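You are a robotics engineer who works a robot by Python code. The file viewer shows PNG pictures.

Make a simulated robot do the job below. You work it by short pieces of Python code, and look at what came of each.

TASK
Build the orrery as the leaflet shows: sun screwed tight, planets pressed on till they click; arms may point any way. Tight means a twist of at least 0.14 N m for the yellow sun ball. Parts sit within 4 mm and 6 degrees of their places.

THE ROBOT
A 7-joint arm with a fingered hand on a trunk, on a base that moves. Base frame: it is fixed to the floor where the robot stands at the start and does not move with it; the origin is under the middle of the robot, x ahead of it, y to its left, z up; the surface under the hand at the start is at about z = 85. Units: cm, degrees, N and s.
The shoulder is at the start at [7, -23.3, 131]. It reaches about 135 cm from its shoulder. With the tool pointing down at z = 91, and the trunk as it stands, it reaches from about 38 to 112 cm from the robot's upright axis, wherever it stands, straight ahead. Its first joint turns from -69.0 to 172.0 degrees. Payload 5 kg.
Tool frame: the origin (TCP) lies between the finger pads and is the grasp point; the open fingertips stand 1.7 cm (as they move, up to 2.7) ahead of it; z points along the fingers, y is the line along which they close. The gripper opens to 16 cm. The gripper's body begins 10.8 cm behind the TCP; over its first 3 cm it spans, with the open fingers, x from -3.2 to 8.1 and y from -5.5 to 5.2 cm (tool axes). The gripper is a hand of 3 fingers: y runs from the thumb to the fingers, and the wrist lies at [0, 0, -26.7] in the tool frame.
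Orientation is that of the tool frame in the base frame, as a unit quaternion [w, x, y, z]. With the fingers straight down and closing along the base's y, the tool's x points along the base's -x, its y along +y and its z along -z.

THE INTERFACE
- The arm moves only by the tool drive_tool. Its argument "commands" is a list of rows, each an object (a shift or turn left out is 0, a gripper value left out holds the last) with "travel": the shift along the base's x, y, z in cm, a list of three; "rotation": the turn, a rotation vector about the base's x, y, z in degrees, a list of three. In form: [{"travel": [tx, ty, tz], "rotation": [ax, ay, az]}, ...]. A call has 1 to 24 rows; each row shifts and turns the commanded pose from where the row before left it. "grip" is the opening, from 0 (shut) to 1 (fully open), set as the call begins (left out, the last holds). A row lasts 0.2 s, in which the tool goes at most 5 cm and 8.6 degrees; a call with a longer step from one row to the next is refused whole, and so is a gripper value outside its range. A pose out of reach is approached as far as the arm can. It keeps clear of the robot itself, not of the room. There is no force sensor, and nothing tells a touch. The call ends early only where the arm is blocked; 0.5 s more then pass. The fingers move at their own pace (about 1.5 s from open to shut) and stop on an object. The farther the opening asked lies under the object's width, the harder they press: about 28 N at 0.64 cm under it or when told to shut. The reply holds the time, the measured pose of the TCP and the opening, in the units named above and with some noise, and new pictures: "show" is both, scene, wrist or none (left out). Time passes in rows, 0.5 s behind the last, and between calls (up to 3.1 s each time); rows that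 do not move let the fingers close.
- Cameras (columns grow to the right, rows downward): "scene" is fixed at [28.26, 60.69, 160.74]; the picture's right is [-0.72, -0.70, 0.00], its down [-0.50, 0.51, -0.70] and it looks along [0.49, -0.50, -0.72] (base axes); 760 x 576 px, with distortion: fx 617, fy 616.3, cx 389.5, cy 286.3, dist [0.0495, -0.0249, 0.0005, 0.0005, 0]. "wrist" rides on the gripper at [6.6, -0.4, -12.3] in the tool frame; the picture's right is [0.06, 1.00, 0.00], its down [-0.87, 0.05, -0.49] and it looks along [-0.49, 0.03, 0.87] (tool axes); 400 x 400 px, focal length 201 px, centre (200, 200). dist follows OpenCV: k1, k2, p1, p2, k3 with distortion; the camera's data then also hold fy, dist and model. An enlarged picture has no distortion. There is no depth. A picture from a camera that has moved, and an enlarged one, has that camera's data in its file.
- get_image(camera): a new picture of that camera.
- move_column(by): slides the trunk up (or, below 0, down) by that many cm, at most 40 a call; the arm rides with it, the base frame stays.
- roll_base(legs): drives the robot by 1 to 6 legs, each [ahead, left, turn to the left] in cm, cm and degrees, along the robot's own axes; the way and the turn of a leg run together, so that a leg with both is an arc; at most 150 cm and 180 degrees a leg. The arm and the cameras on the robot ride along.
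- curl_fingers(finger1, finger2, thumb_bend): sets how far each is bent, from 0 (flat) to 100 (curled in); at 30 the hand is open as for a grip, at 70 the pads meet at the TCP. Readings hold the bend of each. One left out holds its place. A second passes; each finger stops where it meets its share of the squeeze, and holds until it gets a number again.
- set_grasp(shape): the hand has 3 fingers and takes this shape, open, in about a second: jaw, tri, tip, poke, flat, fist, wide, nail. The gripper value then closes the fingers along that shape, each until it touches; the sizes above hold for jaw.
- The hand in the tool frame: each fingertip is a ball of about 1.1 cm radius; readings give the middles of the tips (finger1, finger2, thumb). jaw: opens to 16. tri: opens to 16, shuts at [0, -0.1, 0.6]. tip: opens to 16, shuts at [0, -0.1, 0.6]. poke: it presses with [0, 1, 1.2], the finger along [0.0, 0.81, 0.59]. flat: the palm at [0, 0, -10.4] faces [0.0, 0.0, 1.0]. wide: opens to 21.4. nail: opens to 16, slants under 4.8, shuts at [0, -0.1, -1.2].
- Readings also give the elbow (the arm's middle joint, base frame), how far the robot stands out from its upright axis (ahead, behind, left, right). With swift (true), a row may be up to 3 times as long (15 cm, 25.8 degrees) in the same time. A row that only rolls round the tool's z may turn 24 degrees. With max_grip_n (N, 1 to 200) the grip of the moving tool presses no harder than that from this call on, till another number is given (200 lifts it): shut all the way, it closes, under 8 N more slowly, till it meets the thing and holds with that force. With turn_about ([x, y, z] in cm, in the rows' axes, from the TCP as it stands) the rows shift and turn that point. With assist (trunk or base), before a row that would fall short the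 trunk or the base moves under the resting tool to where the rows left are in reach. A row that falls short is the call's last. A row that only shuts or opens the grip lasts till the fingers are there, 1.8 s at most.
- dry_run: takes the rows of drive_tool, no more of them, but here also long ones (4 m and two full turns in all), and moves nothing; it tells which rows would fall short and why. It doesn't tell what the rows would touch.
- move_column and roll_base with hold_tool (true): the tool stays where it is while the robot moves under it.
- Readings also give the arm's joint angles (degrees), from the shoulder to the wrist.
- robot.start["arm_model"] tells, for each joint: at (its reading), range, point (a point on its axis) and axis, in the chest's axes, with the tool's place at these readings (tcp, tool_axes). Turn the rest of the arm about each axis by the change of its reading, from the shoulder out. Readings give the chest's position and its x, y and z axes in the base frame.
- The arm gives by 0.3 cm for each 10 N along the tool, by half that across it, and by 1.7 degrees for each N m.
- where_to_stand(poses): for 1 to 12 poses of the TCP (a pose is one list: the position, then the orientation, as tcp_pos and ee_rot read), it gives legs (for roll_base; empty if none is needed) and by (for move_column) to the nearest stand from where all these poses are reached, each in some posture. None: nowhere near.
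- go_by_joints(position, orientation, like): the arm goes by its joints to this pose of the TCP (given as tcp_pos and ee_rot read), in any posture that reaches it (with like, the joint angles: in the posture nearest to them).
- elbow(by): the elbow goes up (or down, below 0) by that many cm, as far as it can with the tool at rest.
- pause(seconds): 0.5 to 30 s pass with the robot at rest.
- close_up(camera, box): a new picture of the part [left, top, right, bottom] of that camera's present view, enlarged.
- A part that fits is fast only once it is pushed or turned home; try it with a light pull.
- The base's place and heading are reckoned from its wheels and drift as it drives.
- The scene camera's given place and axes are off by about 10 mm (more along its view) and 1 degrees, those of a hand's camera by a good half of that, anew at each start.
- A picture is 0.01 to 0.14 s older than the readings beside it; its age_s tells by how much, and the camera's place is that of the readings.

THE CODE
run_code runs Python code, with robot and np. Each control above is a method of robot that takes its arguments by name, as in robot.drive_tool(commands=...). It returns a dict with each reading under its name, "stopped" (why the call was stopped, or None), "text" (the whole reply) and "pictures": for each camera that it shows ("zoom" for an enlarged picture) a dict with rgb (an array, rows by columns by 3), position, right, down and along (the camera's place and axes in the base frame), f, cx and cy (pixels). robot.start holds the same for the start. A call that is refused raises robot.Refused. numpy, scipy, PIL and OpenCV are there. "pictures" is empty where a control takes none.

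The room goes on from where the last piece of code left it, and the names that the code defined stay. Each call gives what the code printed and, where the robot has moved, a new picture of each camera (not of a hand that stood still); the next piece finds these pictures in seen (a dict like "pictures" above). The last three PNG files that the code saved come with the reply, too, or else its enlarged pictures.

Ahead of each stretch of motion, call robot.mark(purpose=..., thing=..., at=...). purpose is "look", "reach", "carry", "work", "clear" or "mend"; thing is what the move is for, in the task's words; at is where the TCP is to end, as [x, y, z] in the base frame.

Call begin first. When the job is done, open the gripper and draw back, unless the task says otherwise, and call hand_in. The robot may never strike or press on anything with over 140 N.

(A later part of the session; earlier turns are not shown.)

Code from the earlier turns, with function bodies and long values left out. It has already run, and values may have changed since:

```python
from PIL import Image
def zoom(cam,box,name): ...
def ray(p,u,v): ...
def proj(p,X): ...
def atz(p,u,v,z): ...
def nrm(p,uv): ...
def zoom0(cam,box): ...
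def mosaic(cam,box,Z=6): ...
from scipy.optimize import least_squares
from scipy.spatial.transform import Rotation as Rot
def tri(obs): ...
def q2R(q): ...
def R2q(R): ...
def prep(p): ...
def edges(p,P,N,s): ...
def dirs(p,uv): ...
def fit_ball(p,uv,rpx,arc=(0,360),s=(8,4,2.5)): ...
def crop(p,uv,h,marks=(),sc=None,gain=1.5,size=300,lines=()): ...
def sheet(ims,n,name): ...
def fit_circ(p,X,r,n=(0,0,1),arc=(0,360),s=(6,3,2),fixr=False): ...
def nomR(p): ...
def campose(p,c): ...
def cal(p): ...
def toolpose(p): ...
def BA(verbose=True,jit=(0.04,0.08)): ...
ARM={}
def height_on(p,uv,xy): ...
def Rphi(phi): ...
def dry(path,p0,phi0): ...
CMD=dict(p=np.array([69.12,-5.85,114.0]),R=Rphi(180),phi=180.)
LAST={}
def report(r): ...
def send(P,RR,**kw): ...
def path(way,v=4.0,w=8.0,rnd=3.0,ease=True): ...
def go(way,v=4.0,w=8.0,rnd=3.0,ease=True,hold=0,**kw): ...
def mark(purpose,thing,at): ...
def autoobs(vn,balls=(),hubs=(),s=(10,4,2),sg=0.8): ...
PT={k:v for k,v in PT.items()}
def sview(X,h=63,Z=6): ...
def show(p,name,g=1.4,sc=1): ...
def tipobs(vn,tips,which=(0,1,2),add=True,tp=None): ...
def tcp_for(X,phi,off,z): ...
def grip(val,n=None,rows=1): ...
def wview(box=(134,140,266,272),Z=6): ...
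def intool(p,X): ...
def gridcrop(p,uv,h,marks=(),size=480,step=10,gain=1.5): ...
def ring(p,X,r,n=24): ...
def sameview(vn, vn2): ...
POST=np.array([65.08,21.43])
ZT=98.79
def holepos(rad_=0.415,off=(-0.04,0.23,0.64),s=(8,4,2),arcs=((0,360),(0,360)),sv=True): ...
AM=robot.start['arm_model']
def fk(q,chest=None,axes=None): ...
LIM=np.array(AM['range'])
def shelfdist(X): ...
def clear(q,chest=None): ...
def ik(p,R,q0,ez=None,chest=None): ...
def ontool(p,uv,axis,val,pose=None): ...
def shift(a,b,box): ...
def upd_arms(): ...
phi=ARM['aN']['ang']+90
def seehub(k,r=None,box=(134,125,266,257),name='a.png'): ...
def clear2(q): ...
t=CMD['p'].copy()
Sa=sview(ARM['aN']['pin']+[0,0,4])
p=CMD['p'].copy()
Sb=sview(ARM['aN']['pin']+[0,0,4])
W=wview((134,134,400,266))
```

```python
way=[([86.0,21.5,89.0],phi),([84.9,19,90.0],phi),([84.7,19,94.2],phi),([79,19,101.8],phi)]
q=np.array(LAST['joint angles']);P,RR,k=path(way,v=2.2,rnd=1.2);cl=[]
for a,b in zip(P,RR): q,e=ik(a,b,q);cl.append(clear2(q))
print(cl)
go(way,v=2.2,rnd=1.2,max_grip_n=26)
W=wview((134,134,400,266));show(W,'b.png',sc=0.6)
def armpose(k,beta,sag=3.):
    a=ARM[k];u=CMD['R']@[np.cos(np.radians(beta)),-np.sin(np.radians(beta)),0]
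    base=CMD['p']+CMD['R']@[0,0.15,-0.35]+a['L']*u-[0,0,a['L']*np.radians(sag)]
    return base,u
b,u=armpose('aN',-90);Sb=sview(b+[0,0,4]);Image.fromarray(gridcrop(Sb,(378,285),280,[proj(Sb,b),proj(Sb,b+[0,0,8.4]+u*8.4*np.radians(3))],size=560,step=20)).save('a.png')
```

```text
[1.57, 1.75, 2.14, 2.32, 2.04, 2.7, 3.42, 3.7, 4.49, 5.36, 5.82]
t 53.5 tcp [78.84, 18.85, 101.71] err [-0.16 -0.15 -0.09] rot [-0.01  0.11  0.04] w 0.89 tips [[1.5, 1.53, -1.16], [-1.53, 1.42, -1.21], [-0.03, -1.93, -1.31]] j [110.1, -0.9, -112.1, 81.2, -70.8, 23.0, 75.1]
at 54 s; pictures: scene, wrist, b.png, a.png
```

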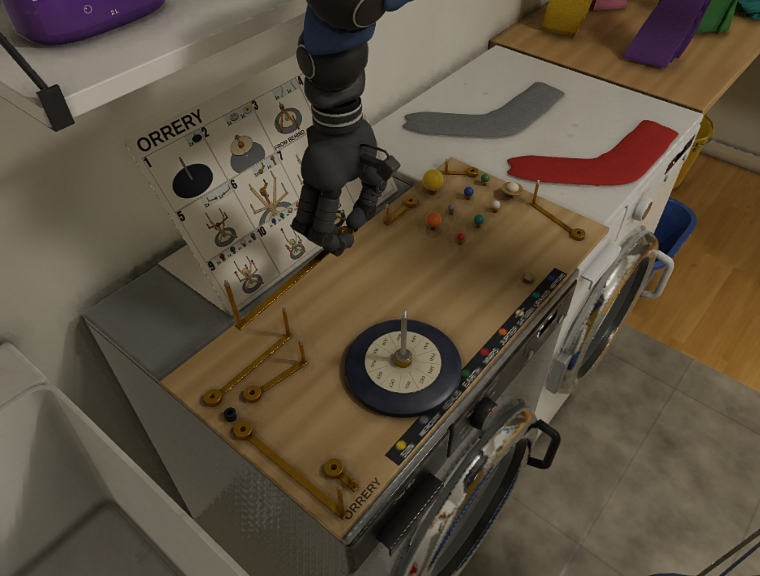

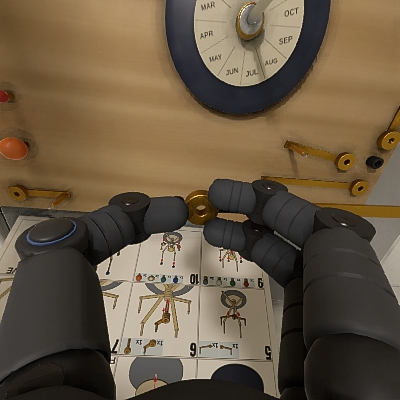

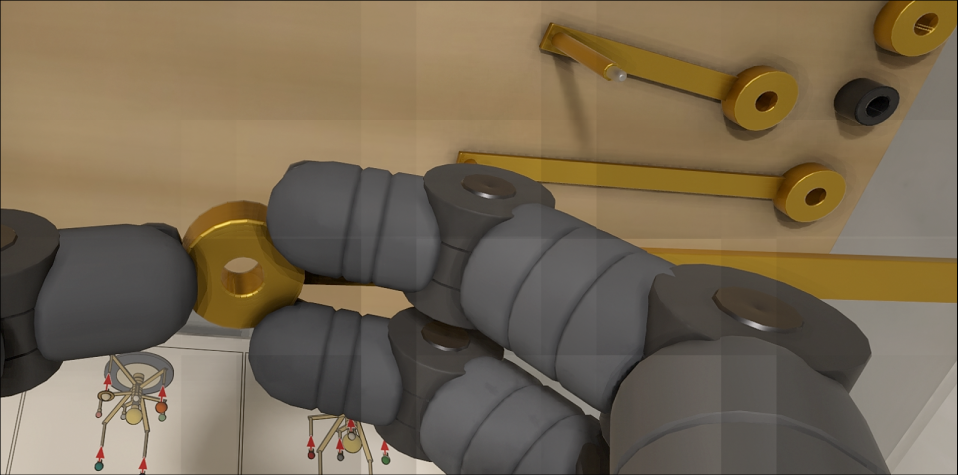

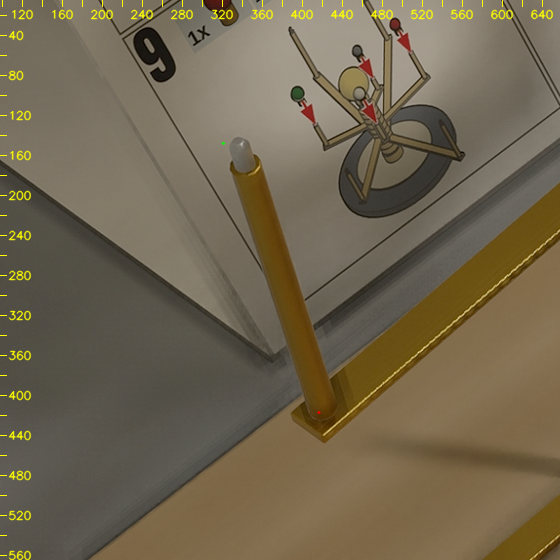

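```python
def hubintool(W,z=-0.93,n=None,r=0.42,guess=(0,0.1)):
    o,R=toolpose(W);n=-R[:,2] if n is None else R@n
    X,rr,E,e=fit_circ(W,o+R@[guess[0],guess[1],z],r,n=n,s=(10,5,2));return intool(W,X),rr,E,e
def fitarm(k,hubX,S,uvb,uvt,ang0):
    a=ARM[k];B=np.array([a['L'],0,-0.55]);T=np.array([a['L'],0,a['top']-0.85])
    def Rm(x): return Rot.from_euler('ZYX',x,degrees=True).as_matrix()
    f=lambda x:np.r_[proj(S,hubX+Rm(x)@B)[0]-uvb,proj(S,hubX+Rm(x)@T)[0]-uvt]
    s=least_squares(f,[ang0,3,0]);print('yaw,sag,roll',s.x,'res',s.fun);return Rm(s.x)
tw,rr,E,e=hubintool(W);print(tw,rr,e)
hubX=CMD['p']+[-0.1,-0.1,0]+CMD['R']@tw
Ra=fitarm('aN',hubX,Sb,(420,413),(336,146),97)
nt=CMD['R'].T@Ra[:,2];print('hub axis in tool',nt.round(3))
Image.fromarray(crop(W,proj(W,toolpose(W)[0]+toolpose(W)[1]@tw)[0],130,[E],size=520)).save('a.png')
```

```text
[ 0.08  0.14 -0.93] 0.4189880372430865 0.37447612503024075
yaw,sag,roll [96.32  2.88 -1.58] res [ 1.58 -2.19 -0.63  0.91]
hub axis in tool [ 0.03  0.05 -1.  ]
at 54 s; pictures: a.png
```

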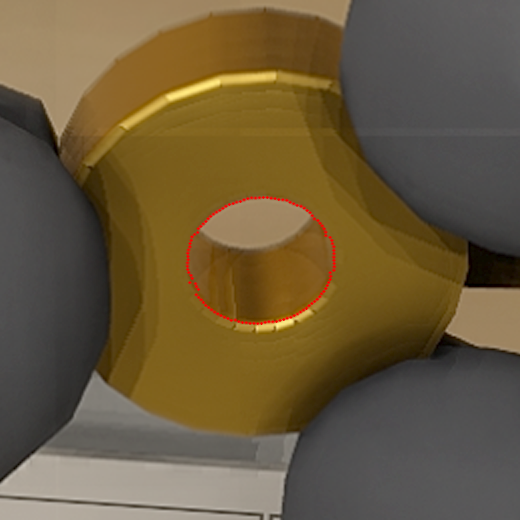

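```python
def level(phi,nt):
    n=Rphi(phi)@nt;n/=np.linalg.norm(n);a=np.cross(n,[0,0,1.]);s=np.linalg.norm(a)
    return np.degrees(a/max(s,1e-9)*np.arcsin(s))
def Rfull(phi,tilt): return Rot.from_rotvec(np.radians(tilt)).as_matrix()@Rphi(phi)
def tcp_at(X,phi,tilt,tw): return np.array(X,float)-Rfull(phi,tilt)@tw
ph=365;tl=level(ph,nt);t=tcp_at([*POST,100.1],ph,tl,tw)
way=[([74,19.5,102],245,level(245,nt)),([67,21,101.5],335,level(335,nt)),(t+[0,0,1.3],ph,tl),(t,ph,tl)]
go(way,v=2.5,w=8.4,rnd=2,dry=True)
go(way,v=2.5,w=8.4,rnd=2)
def over(tw,nt,k=None,beta=-90,name='a.png'):
    W=wview((134,90,266,256));t2,rr,E,e=hubintool(W,tw[2],nt,guess=tw[:2]);o,R=toolpose(W)
    Xd,rd,Ed,ed=fit_circ(W,[*POST,87.95],5.52,s=(14,6,2),arc=(-60,60))
    S=sview([*POST,CMD['p'][2]]);Xc=CMD['p']+CMD['R']@t2
    Xs,rs,Es,es=fit_circ(S,Xc,0.42,s=(8,4,2))
    print('in tool',t2.round(3),round(rr,3),round(e,2),'| cmd',Xc,'wrist',o+R@t2,'dial',Xd,round(rd,3),round(ed,2),'rel',(o+R@t2-Xd)[:2],'| scene',Xs,round(rs,3),round(es,2))
    sheet([crop(W,proj(W,o+R@t2)[0]-[0,150],330,[E,Ed],size=600),crop(S,proj(S,Xs)[0],150,[Es,proj(S,[*POST,Xs[2]]),proj(S,[*POST,ZT])],size=600)],2,name)
    return t2,W,S
tw,W,S=over(tw,nt)
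b=np.r_[POST+20.1*np.array([np.cos(np.radians(275)),np.sin(np.radians(275))]),99.55];Sb=sview(b+[0,0,4])
Image.fromarray(gridcrop(Sb,(378,285),200,[proj(Sb,b),proj(Sb,b+[0,0,8.4])],size=560,step=20)).save('b.png')
```

```text
23 every row is in reach
fingertips at the last pose, as now bent (base frame): [[66.5, 20.2, 100.3], [63.5, 20.0, 100.2], [64.7, 23.4, 100.3]]
t 58.6 tcp [64.81, 21.62, 99.02] err [-0.21  0.1  -0.14] rot [ 0.06  0.19 -0.07] w 0.87 tips [[1.5, 1.53, -1.16], [-1.53, 1.42, -1.21], [-0.03, -1.93, -1.31]] j [123.3, -8.3, -124.0, 100.9, -49.6, 24.6, -77.2] 
in tool [ 0.09  0.06 -0.93] 0.415 0.2 | cmd [ 65.08  21.51 100.1 ] wrist [ 65.02  21.45 100.13] dial [64.94 21.36 87.95] 5.537 0.19 rel [0.08 0.09] | scene [ 64.92  21.63 100.1 ] 0.425 0.56
at 59 s; pictures: scene, wrist, a.png, b.png
```

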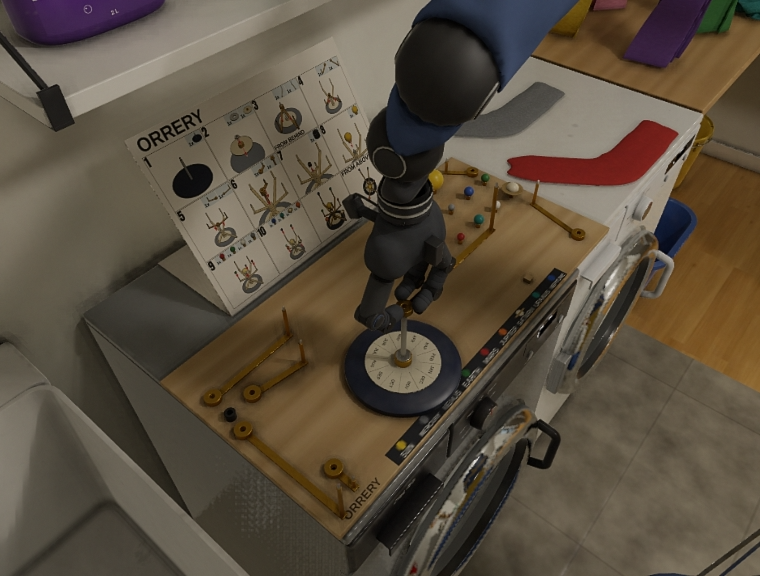

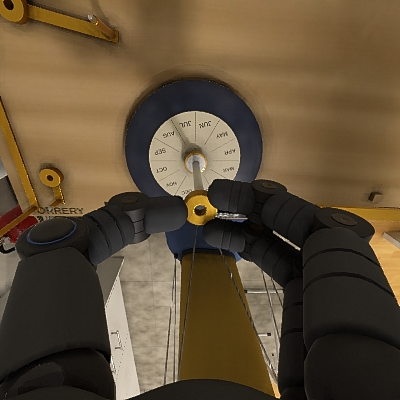

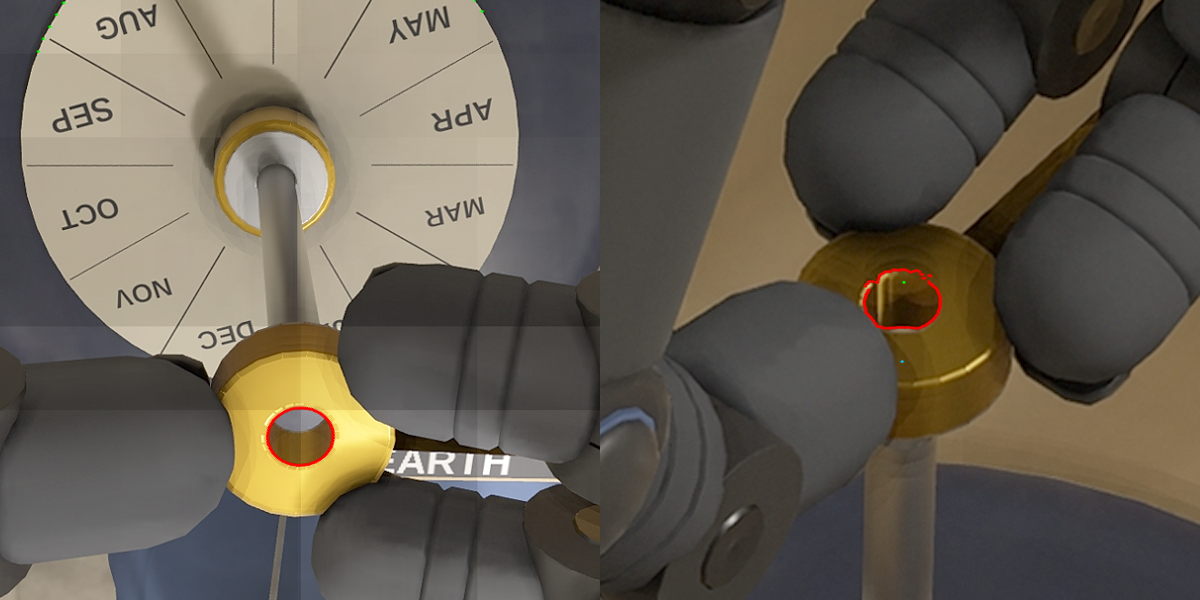

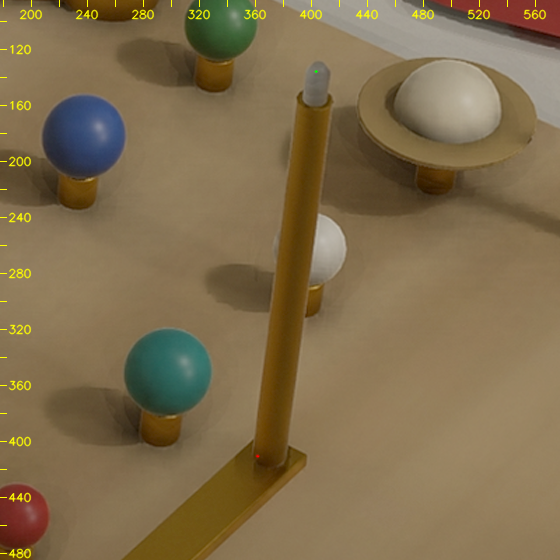

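```python
RD=5.525;ZD=87.95
def camfix(W,arcs=((-115,115),),X0=None,r0=RD):
    X0=np.r_[POST,ZD] if X0 is None else np.array(X0)
    Xd,rd,Ed,ed=fit_circ(W,X0,r0,s=(14,6,2),arc=arcs)
    rel=(Xd-W['position'])*r0/rd      # true vector camera -> centre
    return X0-rel-W['position'],rd,ed,Ed
def fuse(W,S,tw,uvs,d,sz=0.07):
    o,R=toolpose(W);uvw=proj(W,o+R@tw)[0];ow,dw=ray(W,*uvw)
    def res(x):
        t=x[3];X=ow+x[:3]+t*dw;zt=(R.T@(ow+t*dw-o))[2];e=x[:3]-d
        v=(np.r_[POST,ZD]-W['position']);v/=np.linalg.norm(v);along=e@v
        r=[(e-along*v)/0.03,[along/0.07],[(zt-tw[2])/sz],[(o[2]+x[2]-LAST['tcp_pos'][2])/0.09]]
        if uvs is not None: r.append((proj(S,X)[0]-uvs)/1.2)
        return np.concatenate(r)
    s=least_squares(res,np.r_[d,np.linalg.norm(o+R@tw-ow)]);X=ow+s.x[:3]+s.x[3]*dw
    print('fused hole',X,'off',(X[:2]-POST).round(3),'tool',(R.T@(ow+s.x[3]*dw-o)).round(3),'res',s.fun.round(1));return X
d,rd,ed,Ed=camfix(W);print(d,rd,ed)
Xs,rs,Es,es=fit_circ(S,[64.92,21.63,100.1],1.19,s=(5,3,2),arc=(-20,75,110,200));print(Xs,rs,es)
X=fuse(W,S,tw,proj(S,[64.92,21.63,100.1])[0],d)
X=fuse(W,S,tw,None,d)
```

```text
[ 0.12  0.07 -0.09] 5.5453789963966456 0.19364889997121731
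[ 64.9   21.62 100.1 ] 1.1703980677681185 0.4576865593607801
fused hole [65.06 21.5  99.89] off [-0.02  0.07] tool [ 0.04  0.07 -0.84] res [-0.4 -0.2  0.1  1.   1.3  0.3 -0.5 -0.3]
fused hole [ 65.14  21.52 100.01] off [0.06 0.09] tool [ 0.09  0.06 -0.93] res [ 0.1  0.  -0.   0.5  0.   0.6]
at 59 s; pictures: none, as the robot has not moved
```

```python
tw=np.array([0.05,0.07,-0.86])
t=CMD['p']+[0.0,-0.07,0]
send([t-[0,0,z] for z in(0.3,0.7,1.1)],[CMD['R']]*3)
def tipcheck(tw,nt,name='a.png',r=0.42):
    W=wview((167,172,233,238));t2,rr,E,e=hubintool(W,tw[2],nt,guess=tw[:2],r=r);o,R=toolpose(W);c=proj(W,o+R@t2)[0]
    S=sview([*POST,ZT]);print('hole in tool',t2.round(3),round(rr,3),round(e,2),'uv',c,'hole z',(np.array(LAST['tcp_pos'])+CMD['R']@t2)[2],(o+R@t2)[2])
    sheet([gridcrop(W,c,60,[E,c],size=480),gridcrop(S,proj(S,[*POST,ZT])[0],40,[],size=480)],2,name);return t2,W,S
tw,W,S=tipcheck(tw,nt)
```

```text
t 59.4 tcp [64.75, 21.39, 98.04] err [-0.27 -0.06 -0.02] rot [ 0.07  0.19 -0.19] w 0.87 tips [[1.5, 1.53, -1.16], [-1.53, 1.42, -1.21], [-0.03, -1.93, -1.31]] j [122.5, -8.5, -124.4, 100.8, -49.4, 23.8, -77.1] 
hole in tool [ 0.05  0.06 -0.86] 0.416 0.25 uv [198.62 231.45] hole z 98.90347593009753 98.81389577937287
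at 59 s; pictures: scene, wrist, a.png
```

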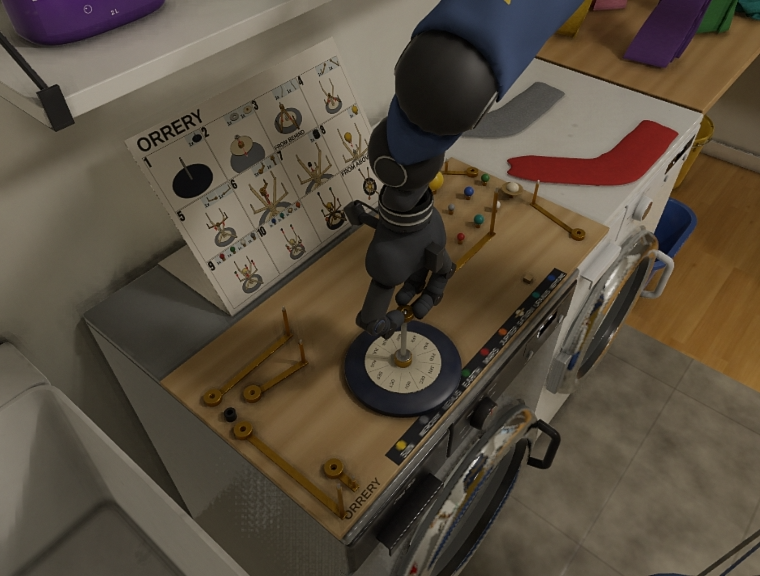

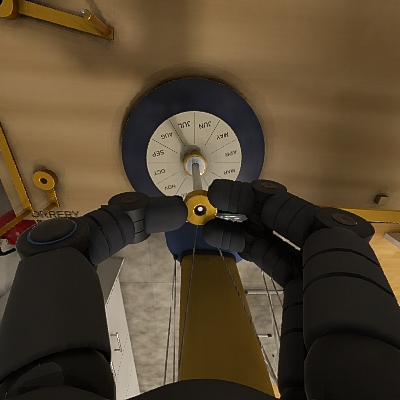

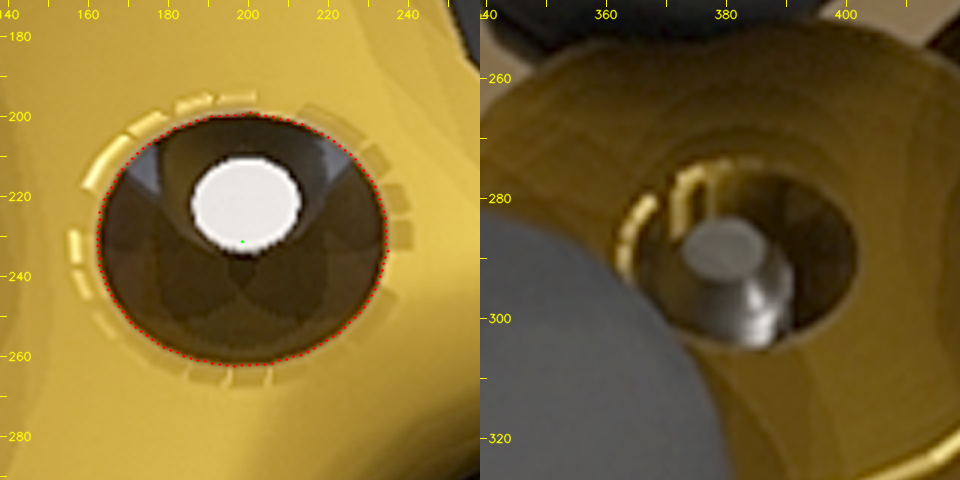

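```python
def rel2(W,S,X,dw,ds):
    """offset of B from A (near X) from pixel offsets B-A in both views"""
    def J(p): return np.array([(proj(p,X+e*0.01)[0]-proj(p,X)[0])/0.01 for e in np.eye(3)]).T
    A=np.vstack([J(W)/1.0,J(S)/0.8]);b=np.r_[np.array(dw)/1.0,np.array(ds)/0.8];x=np.linalg.lstsq(A,b,rcond=None)[0];print('offset',x.round(3),'res',(A@x-b).round(1));return x
dd=rel2(W,S,np.r_[POST,ZT],(1,-9.5),(-3.5,-1.2))
t=CMD['p']+[dd[0],dd[1],0]
send([t-[0,0,z] for z in(0,0.3,0.7,1.1,1.6)],[CMD['R']]*5)
def postcheck(tw,nt,name='a.png'):
    W=wview((160,165,240,275));o,R=toolpose(W);c=proj(W,o+R@tw)[0]
    S=sview([*POST,CMD['p'][2]+1]);X=np.r_[POST,(CMD['p']+CMD['R']@tw)[2]]
    sheet([crop(W,c+[0,60],220,[c],size=480),crop(S,proj(S,X)[0],120,[proj(S,X),proj(S,[*POST,ZT])],size=480)],2,name);return W,S
W,S=postcheck(tw,nt)
```

```text
offset [ 0.1   0.   -0.04] res [-0.  -0.   0.1 -0. ]
t 60.7 tcp [64.9, 21.44, 96.42] err [-0.22 -0.01 -0.04] rot [-0.04  0.07 -0.19] w 0.87 tips [[1.5, 1.53, -1.16], [-1.49, 1.33, -1.14], [-0.03, -1.93, -1.31]] j [121.3, -8.8, -125.1, 100.5, -49.1, 22.8, -77.2]
at 61 s; pictures: scene, wrist, a.png
```

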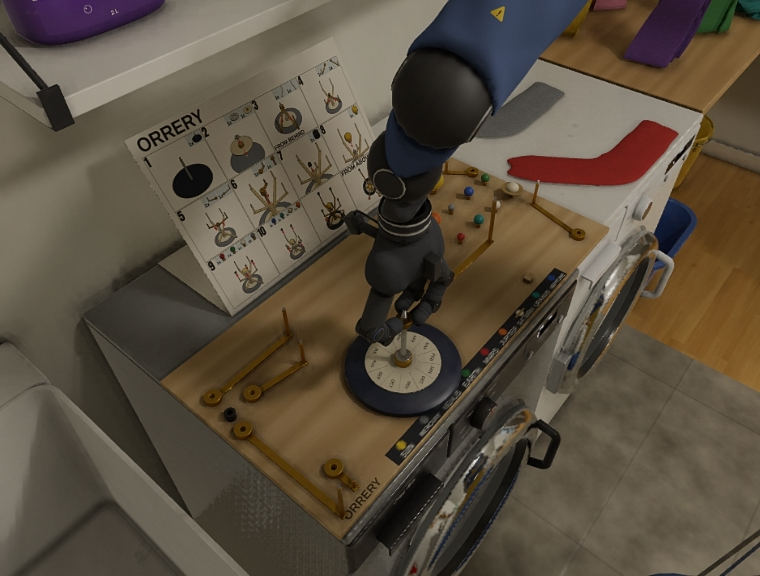

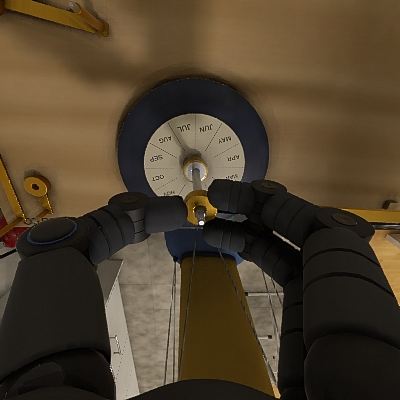

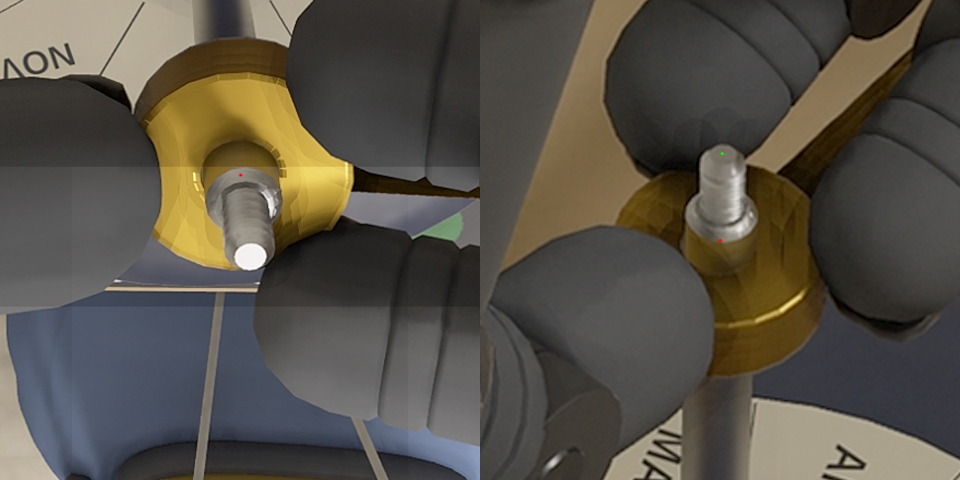

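```python
t=CMD['p'].copy();t[2]=89.28
go([(t,)],v=1.6)
W,S=postcheck(tw,nt)
```

```text
t 62.3 tcp [64.96, 21.39, 89.33] err [-0.16 -0.06  0.05] rot [ 0.18  0.08 -0.18] w 0.89 tips [[1.5, 1.53, -1.16], [-1.49, 1.33, -1.14], [-0.03, -1.93, -1.31]] j [112.9, -8.6, -124.4, 98.4, -52.8, 16.1, -79.5]
at 62 s; pictures: scene, wrist, a.png
```

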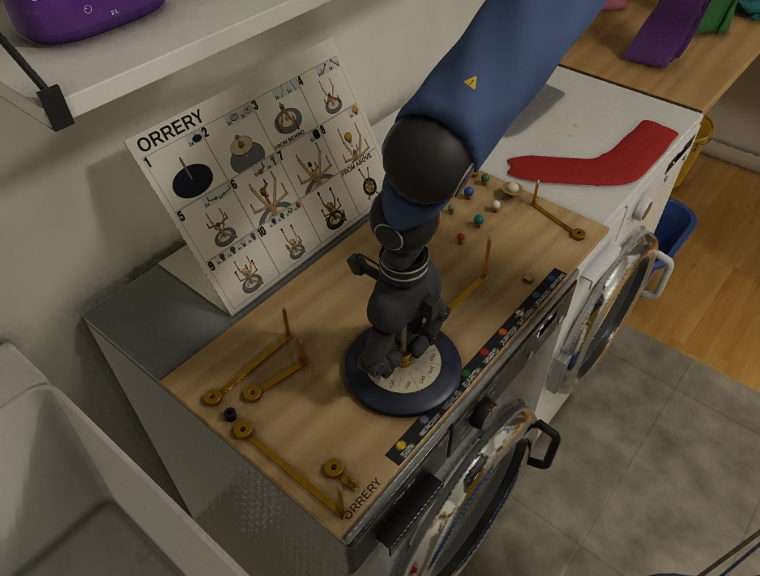

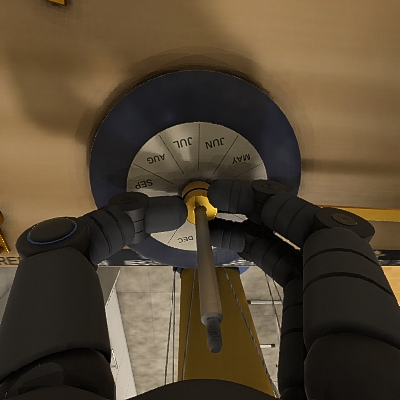

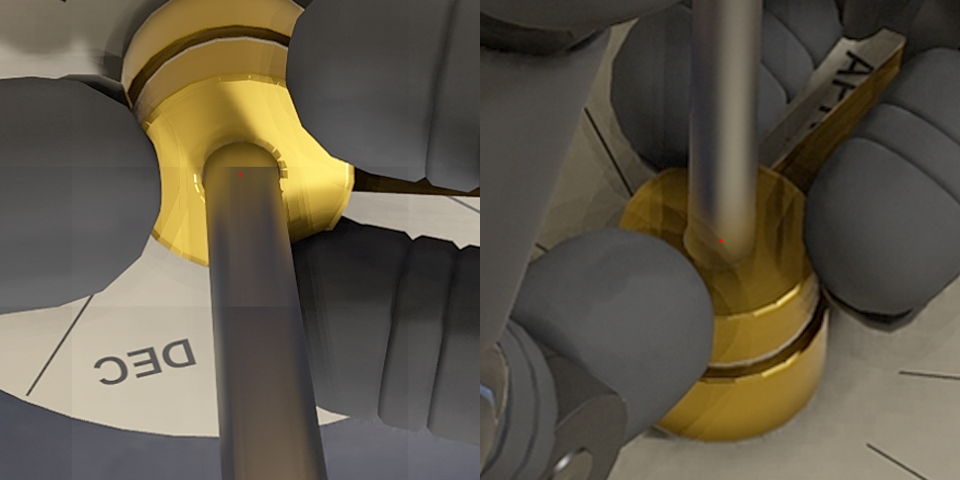

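```python
send([CMD['p']-[0,0,0.12]],[CMD['R']])
mark('clear','Neptune arm',[*POST,101.5])
p=CMD['p'].copy();R=CMD['R']
send([p,p,p+[0,0,0.8],p+[0,0,2.5]],[R]*4,grip=0.21)
h=PT['aU'];phi=184.5;g=tcp_for(h,phi,(0,0.2),87.4)
mark('reach','Uranus arm',[g[0],g[1],86.1])
way=[([p[0],p[1],101.8],335,[0,0,0]),([69,33,101],262),([g[0],g[1],95],phi),(g,phi)]
go(way,v=3.6,w=8.4,rnd=2.5)
print(clear2(np.array(LAST['joint angles'])))
W,ti=seehub('aU',box=(120,110,280,290))
S=sview([65.5,15,91],h=80);show(S,'b.png')
```

```text
t 62.7 tcp [64.94, 21.4, 89.31] err [-0.18 -0.05  0.15] rot [ 0.18  0.08 -0.18] w 0.91 tips [[1.5, 1.53, -1.16], [-1.49, 1.33, -1.14], [-0.03, -1.93, -1.31]] j [112.9, -8.6, -124.4, 98.5, -52.8, 16.0, -79.5] 
t 65.0 tcp [64.9, 21.3, 91.61] err [-0.22 -0.15 -0.05] rot [ 0.07  0.08 -0.19] w 3.22 tips [[1.5, 2.72, -1.03], [-1.51, 2.76, -1.19], [-0.03, -2.83, -1.34]] j [114.5, -8.0, -123.2, 99.2, -53.7, 17.4, -79.4] 
t 70.6 tcp [72.24, 42.71, 94.18] err [-0.66 -1.26  6.78] rot [ 0.35 -0.1   8.94] w 3.22 tips [[1.5, 2.72, -1.03], [-1.51, 2.76, -1.19], [-0.03, -2.83, -1.34]] j [94.7, -23.2, -98.7, 55.0, -83.3, 9.3, 65.0] 
11.31
aU wrist sees [72.63 43.95 87.02] r 1.207 0.17 in tool [-0.84  1.2   7.12] cam-cmd [-0.83 -1.42  6.74]
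at 71 s; pictures: scene, wrist, a.png, b.png
```

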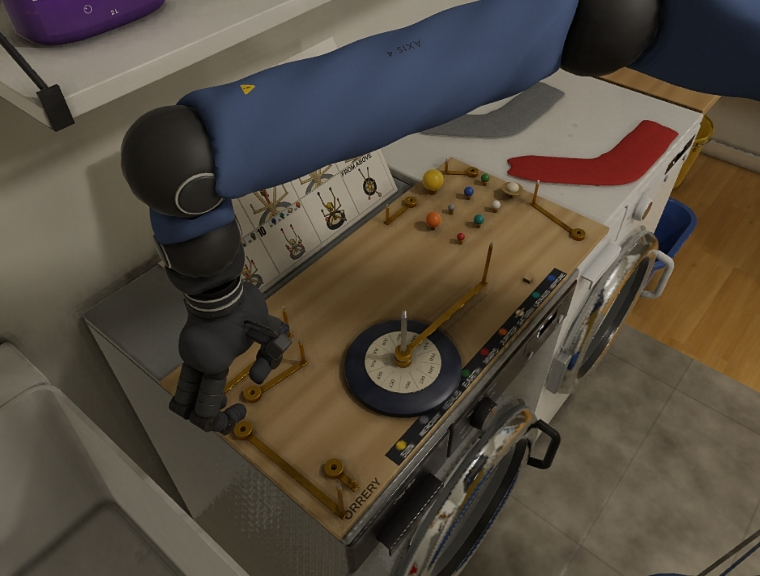

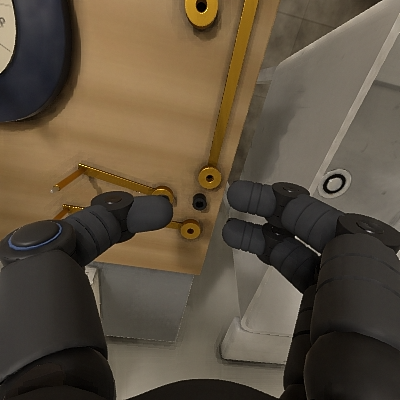

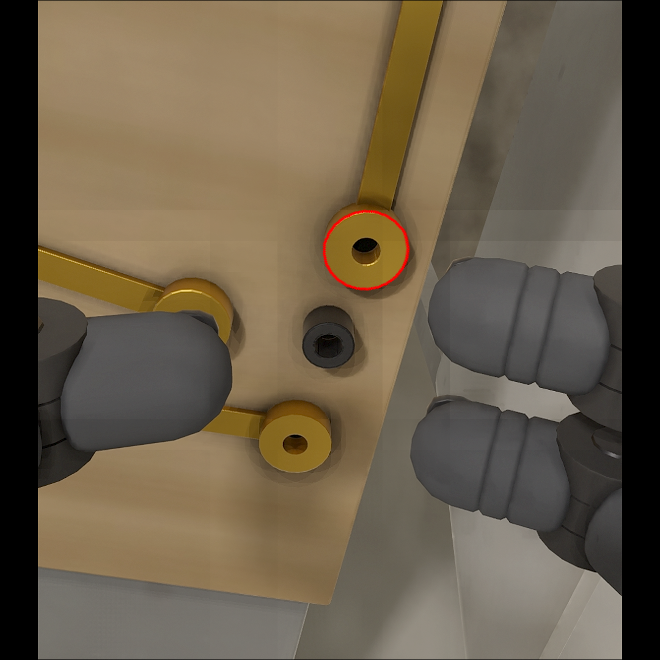

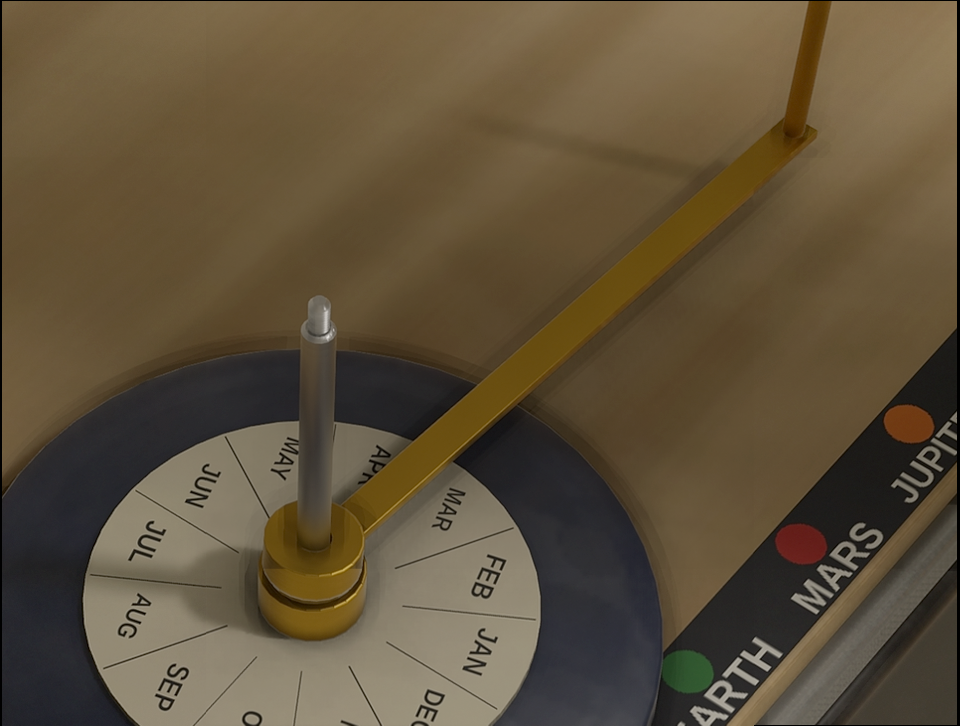

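```python
print(LAST['text'])
q=np.array(LAST['joint angles'])
for k,ph in(('aU',184.5),('aS',365.8),('aMa',356),('aMe',183)):
  for dz in(-10,0,10,20):
    ch=np.array(LAST['chest position'])+[0,0,dz];o=[]
    for z in(86.1,94):
        q0=q.copy();q0[6]=65-(ph-184.5);qq,e=ik(np.r_[PT[k][:2],z]+[-0.5,0.35,0],Rphi(ph),q0,None,ch);o.append((qq.round(0).tolist(),round(e,2)))
    print(k,dz,o)
poses=[[*PT['aU'][:2],86.1,*R2q(Rphi(184.5))],[*PT['aS'][:2],86.1,*R2q(Rphi(365.8))],[*PT['aS'][:2],97,*R2q(Rphi(365.8))],[*POST,100,*R2q(Rphi(310))],[*PT['aV'][:2],86.1,*R2q(Rphi(220))],[*PT['aE'][:2],86.1,*R2q(Rphi(280))]]
print(robot.where_to_stand(poses=[[float(x) for x in p] for p in poses])['text'])
```

```text
t: 70.6
tcp_pos: [72.24, 42.71, 94.18]
ee_rot: [0.001, -0.117, 0.993, 0.003]
grip_width: 3.22
shape: nail
bend: [66.0, 66.0, 52.0]
fingertips: [[1.5, 2.72, -1.03], [-1.51, 2.76, -1.19], [-0.03, -2.83, -1.34]]
joint angles: [94.7, -23.2, -98.7, 55.0, -83.3, 9.3, 65.0]
elbow: [56.96, 2.14, 134.06]
joints allow a turn about the tool's z of: [100.0, -240.0]
trunk travel left (down, up): [-70.0, 24.0]
robot x, y, heading: [0.07, -0.23, 0.0]
stands out: [77.1, 28.0, 51.9, 32.3]
chest position: [0.65, 0.16, 130.78]
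chest axes: [[1.0, 0.0, -0.005], [0.0, 1.0, -0.0007], [0.005, 0.0007, 1.0]]
aU -10 [([96.0, -23.0, -97.0, 55.0, -84.0, 10.0, 74.0], np.float64(1.28)), ([103.0, -23.0, -99.0, 56.0, -84.0, 18.0, 75.0], np.float64(1.32))]
aU 0 [([85.0, -23.0, -94.0, 51.0, -84.0, -2.0, 70.0], np.float64(1.49)), ([93.0, -23.0, -97.0, 54.0, -84.0, 7.0, 73.0], np.float64(1.3))]
aU 10 [([74.0, -23.0, -90.0, 46.0, -83.0, -14.0, 63.0], np.float64(2.01)), ([83.0, -23.0, -93.0, 50.0, -84.0, -5.0, 69.0], np.float64(1.57))]
aU 20 [([64.0, -23.0, -84.0, 40.0, -78.0, -26.0, 54.0], np.float64(2.81)), ([72.0, -23.0, -89.0, 45.0, -82.0, -17.0, 62.0], np.float64(2.15))]
aS -10 [([94.0, -23.0, -97.0, 46.0, -84.0, 9.0, -116.0], np.float64(3.02)), ([102.0, -23.0, -100.0, 48.0, -84.0, 18.0, -115.0], np.float64(3.08))]
aS 0 [([85.0, -23.0, -94.0, 43.0, -83.0, -2.0, -120.0], np.float64(3.25)), ([92.0, -23.0, -96.0, 46.0, -84.0, 6.0, -117.0], np.float64(3.04))]
aS 10 [([76.0, -23.0, -90.0, 39.0, -80.0, -12.0, -125.0], np.float64(3.8)), ([83.0, -23.0, -93.0, 42.0, -82.0, -4.0, -121.0], np.float64(3.34))]
aS 20 [([65.0, -23.0, -79.0, 33.0, -76.0, -29.0, -137.0], np.float64(4.64)), ([74.0, -23.0, -89.0, 38.0, -79.0, -15.0, -127.0], np.float64(3.95))]
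aMa -10 [([96.0, -22.0, -100.0, 50.0, -84.0, 12.0, -103.0], np.float64(0.0)), ([104.0, -22.0, -102.0, 52.0, -84.0, 21.0, -102.0], np.float64(0.0))]
aMa 0 [([89.0, -23.0, -103.0, 48.0, -80.0, 7.0, -105.0], np.float64(0.0)), ([94.0, -22.0, -99.0, 50.0, -84.0, 10.0, -104.0], np.float64(0.0))]
aMa 10 [([76.0, -23.0, -91.0, 40.0, -82.0, -12.0, -114.0], np.float64(0.5)), ([85.0, -23.0, -98.0, 45.0, -82.0, 1.0, -108.0], np.float64(0.01))]
aMa 20 [([65.0, -23.0, -81.0, 33.0, -78.0, -27.0, -125.0], np.float64(1.45)), ([74.0, -23.0, -90.0, 39.0, -81.0, -14.0, -116.0], np.float64(0.68))]
aMe -10 [([96.0, -17.0, -95.0, 80.0, -84.0, 7.0, 94.0], np.float64(0.0)), ([104.0, -17.0, -94.0, 81.0, -84.0, 14.0, 95.0], np.float64(0.0))]
aMe 0 [([88.0, -17.0, -98.0, 77.0, -82.0, -0.0, 92.0], np.float64(0.0)), ([94.0, -17.0, -95.0, 80.0, -84.0, 5.0, 94.0], np.float64(0.0))]
aMe 10 [([81.0, -18.0, -104.0, 73.0, -77.0, -5.0, 88.0], np.float64(0.0)), ([86.0, -17.0, -99.0, 77.0, -81.0, -1.0, 91.0], np.float64(0.0))]
aMe 20 [([74.0, -20.0, -109.0, 66.0, -72.0, -8.0, 83.0], np.float64(0.0)), ([80.0, -19.0, -105.0, 71.0, -76.0, -6.0, 87.0], np.float64(0.0))]
legs: [[15.0, 7.5, 0.0]]
by: 0.0
at 71 s; pictures: scene, wrist
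```

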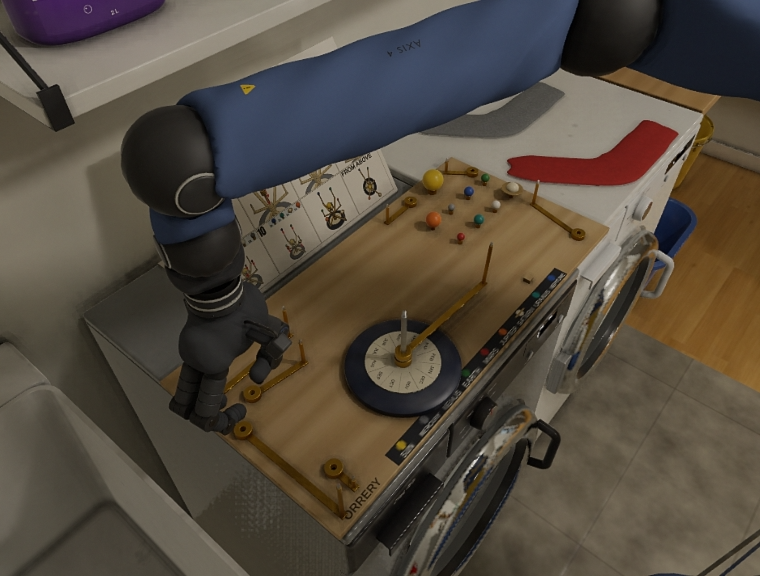

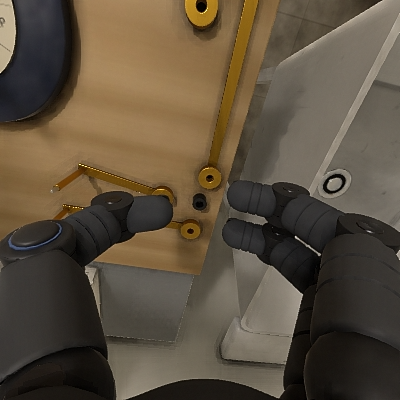

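```python
import copy
def fk(q,chest=None,axes=None):
    if STAND is not None: chest,axes=STAND
    chest=np.array(LAST['chest position'] if chest is None else chest);A=np.array(LAST['chest axes'] if axes is None else axes).T
    R=np.eye(3);t=np.zeros(3);pts=[];ax=[]
    for i in range(7):
        p=np.array(AM['point'][i]);a=np.array(AM['axis'][i]);a=a/np.linalg.norm(a)
        pts.append(R@p+t);ax.append(R@a)
        Ri=Rot.from_rotvec(a*np.radians(q[i]-AM['at'][i])).as_matrix()
        t=R@(p-Ri@p)+t;R=R@Ri
    tcp=R@AM['tcp']+t;Rt=R@np.array(AM['tool_axes']).T
    return np.array(pts)@A.T+chest,np.array(ax)@A.T,A@tcp+chest,A@Rt
def ikj5(p,R,q0,j5):
    def res(q):
        pts,ax,tcp,Rt=fk(q);return np.r_[tcp-p,np.degrees(Rot.from_matrix(Rt@R.T).as_rotvec()),0.01*(q[4]-j5)]
    s=least_squares(res,np.clip(q0,LIM[:,0]+.1,LIM[:,1]-.1),bounds=(LIM[:,0],LIM[:,1]));return s.x,np.abs(s.fun[:6]).max()
for dx,dy,hd in((0,12,0),(8,10,0),(0,0,12),(6,0,12),(8,3,10),(10,0,14)):
    STAND=(np.array([0.65+dx,dy,130.8]),Rot.from_euler('z',hd,degrees=True).as_matrix().T);print('stand',dx,dy,hd)
    for k,z in(('aS',86.1),('aS',93),('aE',86.1),('aE',92),('sun',90.3),('aV',86.1),('aJ',86.1),('tip',100)):
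        qq,e=ikj5(np.r_[PT[k][:2],z]+[-0.5,0.35,0],Rphi(270),np.array([105,0,-120,75,-60,20,0.]),-62)
        print('  ',k,z,qq.round(0),round(e,2),clear2(qq),fk(qq)[0][3].round(0))
STAND=None
```

```text
stand 0 12 0
   aS 86.1 [ 100.  -18. -123.   61.  -62.   25.   -8.] 0.0 7.6 [ 59.   9. 138.]
   aS 93 [ 106.  -17. -122.   64.  -62.   30.   -6.] 0.0 5.79 [ 58.   9. 143.]
   aE 86.1 [ 102.   24. -125.   79.  -62.   17.  -34.] 0.0 1.01 [ 59. -31. 140.]
   aE 92 [ 107.   23. -128.   81.  -62.   21.  -33.] 0.0 -1.36 [ 58. -30. 145.]
   sun 90.3 [ 106.   28. -128.   81.  -62.   19.  -37.] 0.0 -0.47 [ 57. -34. 143.]
   aV 86.1 [ 103.   36. -128.   82.  -62.   15.  -44.] 0.0 3.23 [ 54. -41. 140.]
   aJ 86.1 [ 111.   51. -132.  120.  -62.   -0.  -26.] 0.0 25.03 [ 43. -53. 142.]
   tip 100 [ 115.   10. -115.  110.  -62.   17.    9.] 0.0 20.61 [ 58. -17. 154.]
stand 8 10 0
   aS 86.1 [ 101.  -17. -119.   72.  -62.   20.    1.] 0.0 7.18 [ 67.   7. 139.]
   aS 93 [ 107.  -16. -118.   74.  -62.   24.    3.] 0.0 5.53 [ 66.   6. 145.]
   aE 86.1 [ 103.   28. -124.   92.  -62.   11.  -26.] 0.0 0.7 [ 65. -36. 141.]
   aE 92 [ 109.   27. -126.   94.  -62.   15.  -25.] 0.0 -1.52 [ 64. -36. 146.]
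   sun 90.3 [ 108.   32. -127.   95.  -62.   13.  -29.] 0.0 -0.68 [ 62. -40. 145.]
   aV 86.1 [ 106.   40. -127.   96.  -62.   10.  -37.] 0.0 2.72 [ 59. -47. 141.]
   aJ 86.1 [ 112.   53. -133.  130.  -62.   -5.  -19.] 0.0 24.43 [ 49. -56. 142.]
   tip 100 [ 116.    8. -112.  118.  -62.   14.   19.] 0.0 20.02 [ 66. -17. 154.]
stand 0 0 12
   aS 86.1 [  98.  -17. -126.   52.  -62.   29.   -4.] 0.0 8.63 [ 59.   8. 136.]
   aS 93 [ 104.  -16. -127.   56.  -62.   34.   -2.] 0.0 6.39 [ 59.   8. 142.]
   aE 86.1 [ 103.   31. -126.   85.  -62.   14.  -24.] 0.0 0.89 [ 65. -36. 140.]
   aE 92 [ 109.   30. -129.   87.  -62.   18.  -23.] 0.0 -1.18 [ 64. -36. 145.]
   sun 90.3 [ 109.   35. -129.   89.  -62.   16.  -26.] 0.0 -0.42 [ 63. -41. 144.]
   aV 86.1 [ 106.   44. -129.   91.  -62.   11.  -32.] 0.0 2.98 [ 60. -49. 141.]
   aJ 86.1 [ 113.   54. -134.  127.  -62.   -4.  -11.] 0.0 24.92 [ 53. -57. 142.]
   tip 100 [ 115.   11. -117.  107.  -62.   18.   16.] 0.0 20.13 [ 63. -18. 153.]
stand 6 0 12
   aS 86.1 [ 100.  -14. -122.   64.  -62.   24.    3.] 0.0 8.07 [ 66.   6. 138.]
   aS 93 [ 106.  -14. -122.   66.  -62.   28.    4.] 0.0 5.93 [ 65.   6. 144.]
   aE 86.1 [ 104.   34. -125.   95.  -62.   10.  -18.] 0.0 0.64 [ 70. -39. 141.]
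   aE 92 [ 111.   33. -128.   97.  -62.   14.  -17.] 0.0 -1.34 [ 69. -39. 146.]
   sun 90.3 [ 110.   38. -129.   98.  -62.   12.  -20.] 0.0 -0.54 [ 67. -44. 145.]
   aV 86.1 [ 108.   48. -130.  101.  -62.    8.  -28.] 0.0 2.6 [ 64. -52. 141.]
   aJ 86.1 [ 114.   55. -136.  134.  -62.   -8.   -6.] 0.0 24.38 [ 58. -58. 142.]
   tip 100 [ 116.   11. -115.  114.  -62.   16.   24.] 0.0 19.77 [ 69. -17. 154.]
stand 8 3 10
   aS 86.1 [ 100.  -13. -120.   70.  -62.   21.    5.] 0.0 7.61 [ 69.   6. 139.]
   aS 93 [ 106.  -12. -120.   72.  -62.   25.    6.] 0.0 5.66 [ 68.   5. 145.]
   aE 86.1 [ 105.   35. -125.   98.  -62.    9.  -19.] 0.0 0.67 [ 70. -39. 141.]
   aE 92 [ 111.   34. -128.   99.  -62.   13.  -17.] 0.0 -1.47 [ 69. -39. 146.]
   sun 90.3 [ 111.   39. -129.  101.  -62.   11.  -21.] 0.0 -0.75 [ 67. -44. 145.]
   aV 86.1 [ 109.   48. -130.  102.  -62.    7.  -29.] 0.0 2.5 [ 63. -51. 141.]
   aJ 86.1 [ 115.   57. -137.  136.  -62.   -8.   -9.] 0.0 24.16 [ 57. -58. 142.]
   tip 100 [ 116.   11. -114.  117.  -62.   15.   25.] 0.0 19.72 [ 70. -17. 154.]
stand 10 0 14
   aS 86.1 [ 100.  -11. -120.   71.  -62.   20.    8.] 0.0 7.37 [ 72.   5. 139.]
   aS 93 [ 106.  -10. -120.   74.  -62.   25.   10.] 0.0 5.52 [ 71.   5. 145.]
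   aE 86.1 [ 106.   38. -126.  102.  -62.    7.  -14.] 0.0 0.76 [ 74. -41. 141.]
   aE 92 [ 112.   38. -129.  104.  -62.   12.  -13.] 0.0 -1.51 [ 72. -41. 147.]
   sun 90.3 [ 112.   43. -130.  106.  -62.    9.  -16.] 0.0 -0.88 [ 71. -46. 145.]
   aV 86.1 [ 111.   52. -132.  107.  -62.    5.  -24.] 0.0 2.28 [ 67. -54. 142.]
   aJ 86.1 [ 115.   58. -139.  140.  -62.  -11.   -3.] 0.0 23.8 [ 63. -58. 142.]
   tip 100 [ 116.   12. -114.  119.  -62.   14.   29.] 0.0 19.54 [ 73. -16. 154.]
at 71 s; pictures: none, as the robot has not moved
```

```python
mark('reach','Uranus arm',[g[0],g[1],86.1])
r=robot.roll_base(legs=[[0,0,13]],hold_tool=True);print(r['text'])
CMD['p']=np.array(r['tcp_pos'],float);CMD['R']=q2R(r['ee_rot']);report(r)
W5=wview((40,0,330,260));show(W5,'a.png',sc=0.6);print(toolpose(W5)[0])
```

```text
t: 73.1
tcp_pos: [72.39, 42.4, 94.09]
ee_rot: [0.001, -0.117, 0.993, 0.005]
grip_width: 3.22
shape: nail
bend: [66.0, 66.0, 52.0]
fingertips: [[1.5, 2.72, -1.03], [-1.51, 2.76, -1.19], [-0.03, -2.83, -1.34]]
joint angles: [93.3, -5.5, -96.6, 68.1, -84.1, 5.3, 73.2]
elbow: [64.05, -0.0, 133.73]
trunk travel left (down, up): [-70.2, 23.8]
robot x, y, heading: [-0.03, 0.1, 12.9]
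stands out: [85.5, 28.0, 34.1, 31.0]
chest position: [0.63, 0.07, 131.16]
chest axes: [[0.9747, 0.2234, -0.0054], [-0.2234, 0.9747, 0.0007], [0.0054, 0.0005, 1.0]]
t 73.1 tcp [72.39, 42.4, 94.09] err [0. 0. 0.] rot [0. 0. 0.] w 3.22 tips [[1.5, 2.72, -1.03], [-1.51, 2.76, -1.19], [-0.03, -2.83, -1.34]] j [93.3, -5.5, -96.6, 68.1, -84.1, 5.3, 73.2] 
[72.31 42.3  94.12]
at 73 s; pictures: scene, wrist, a.png
```

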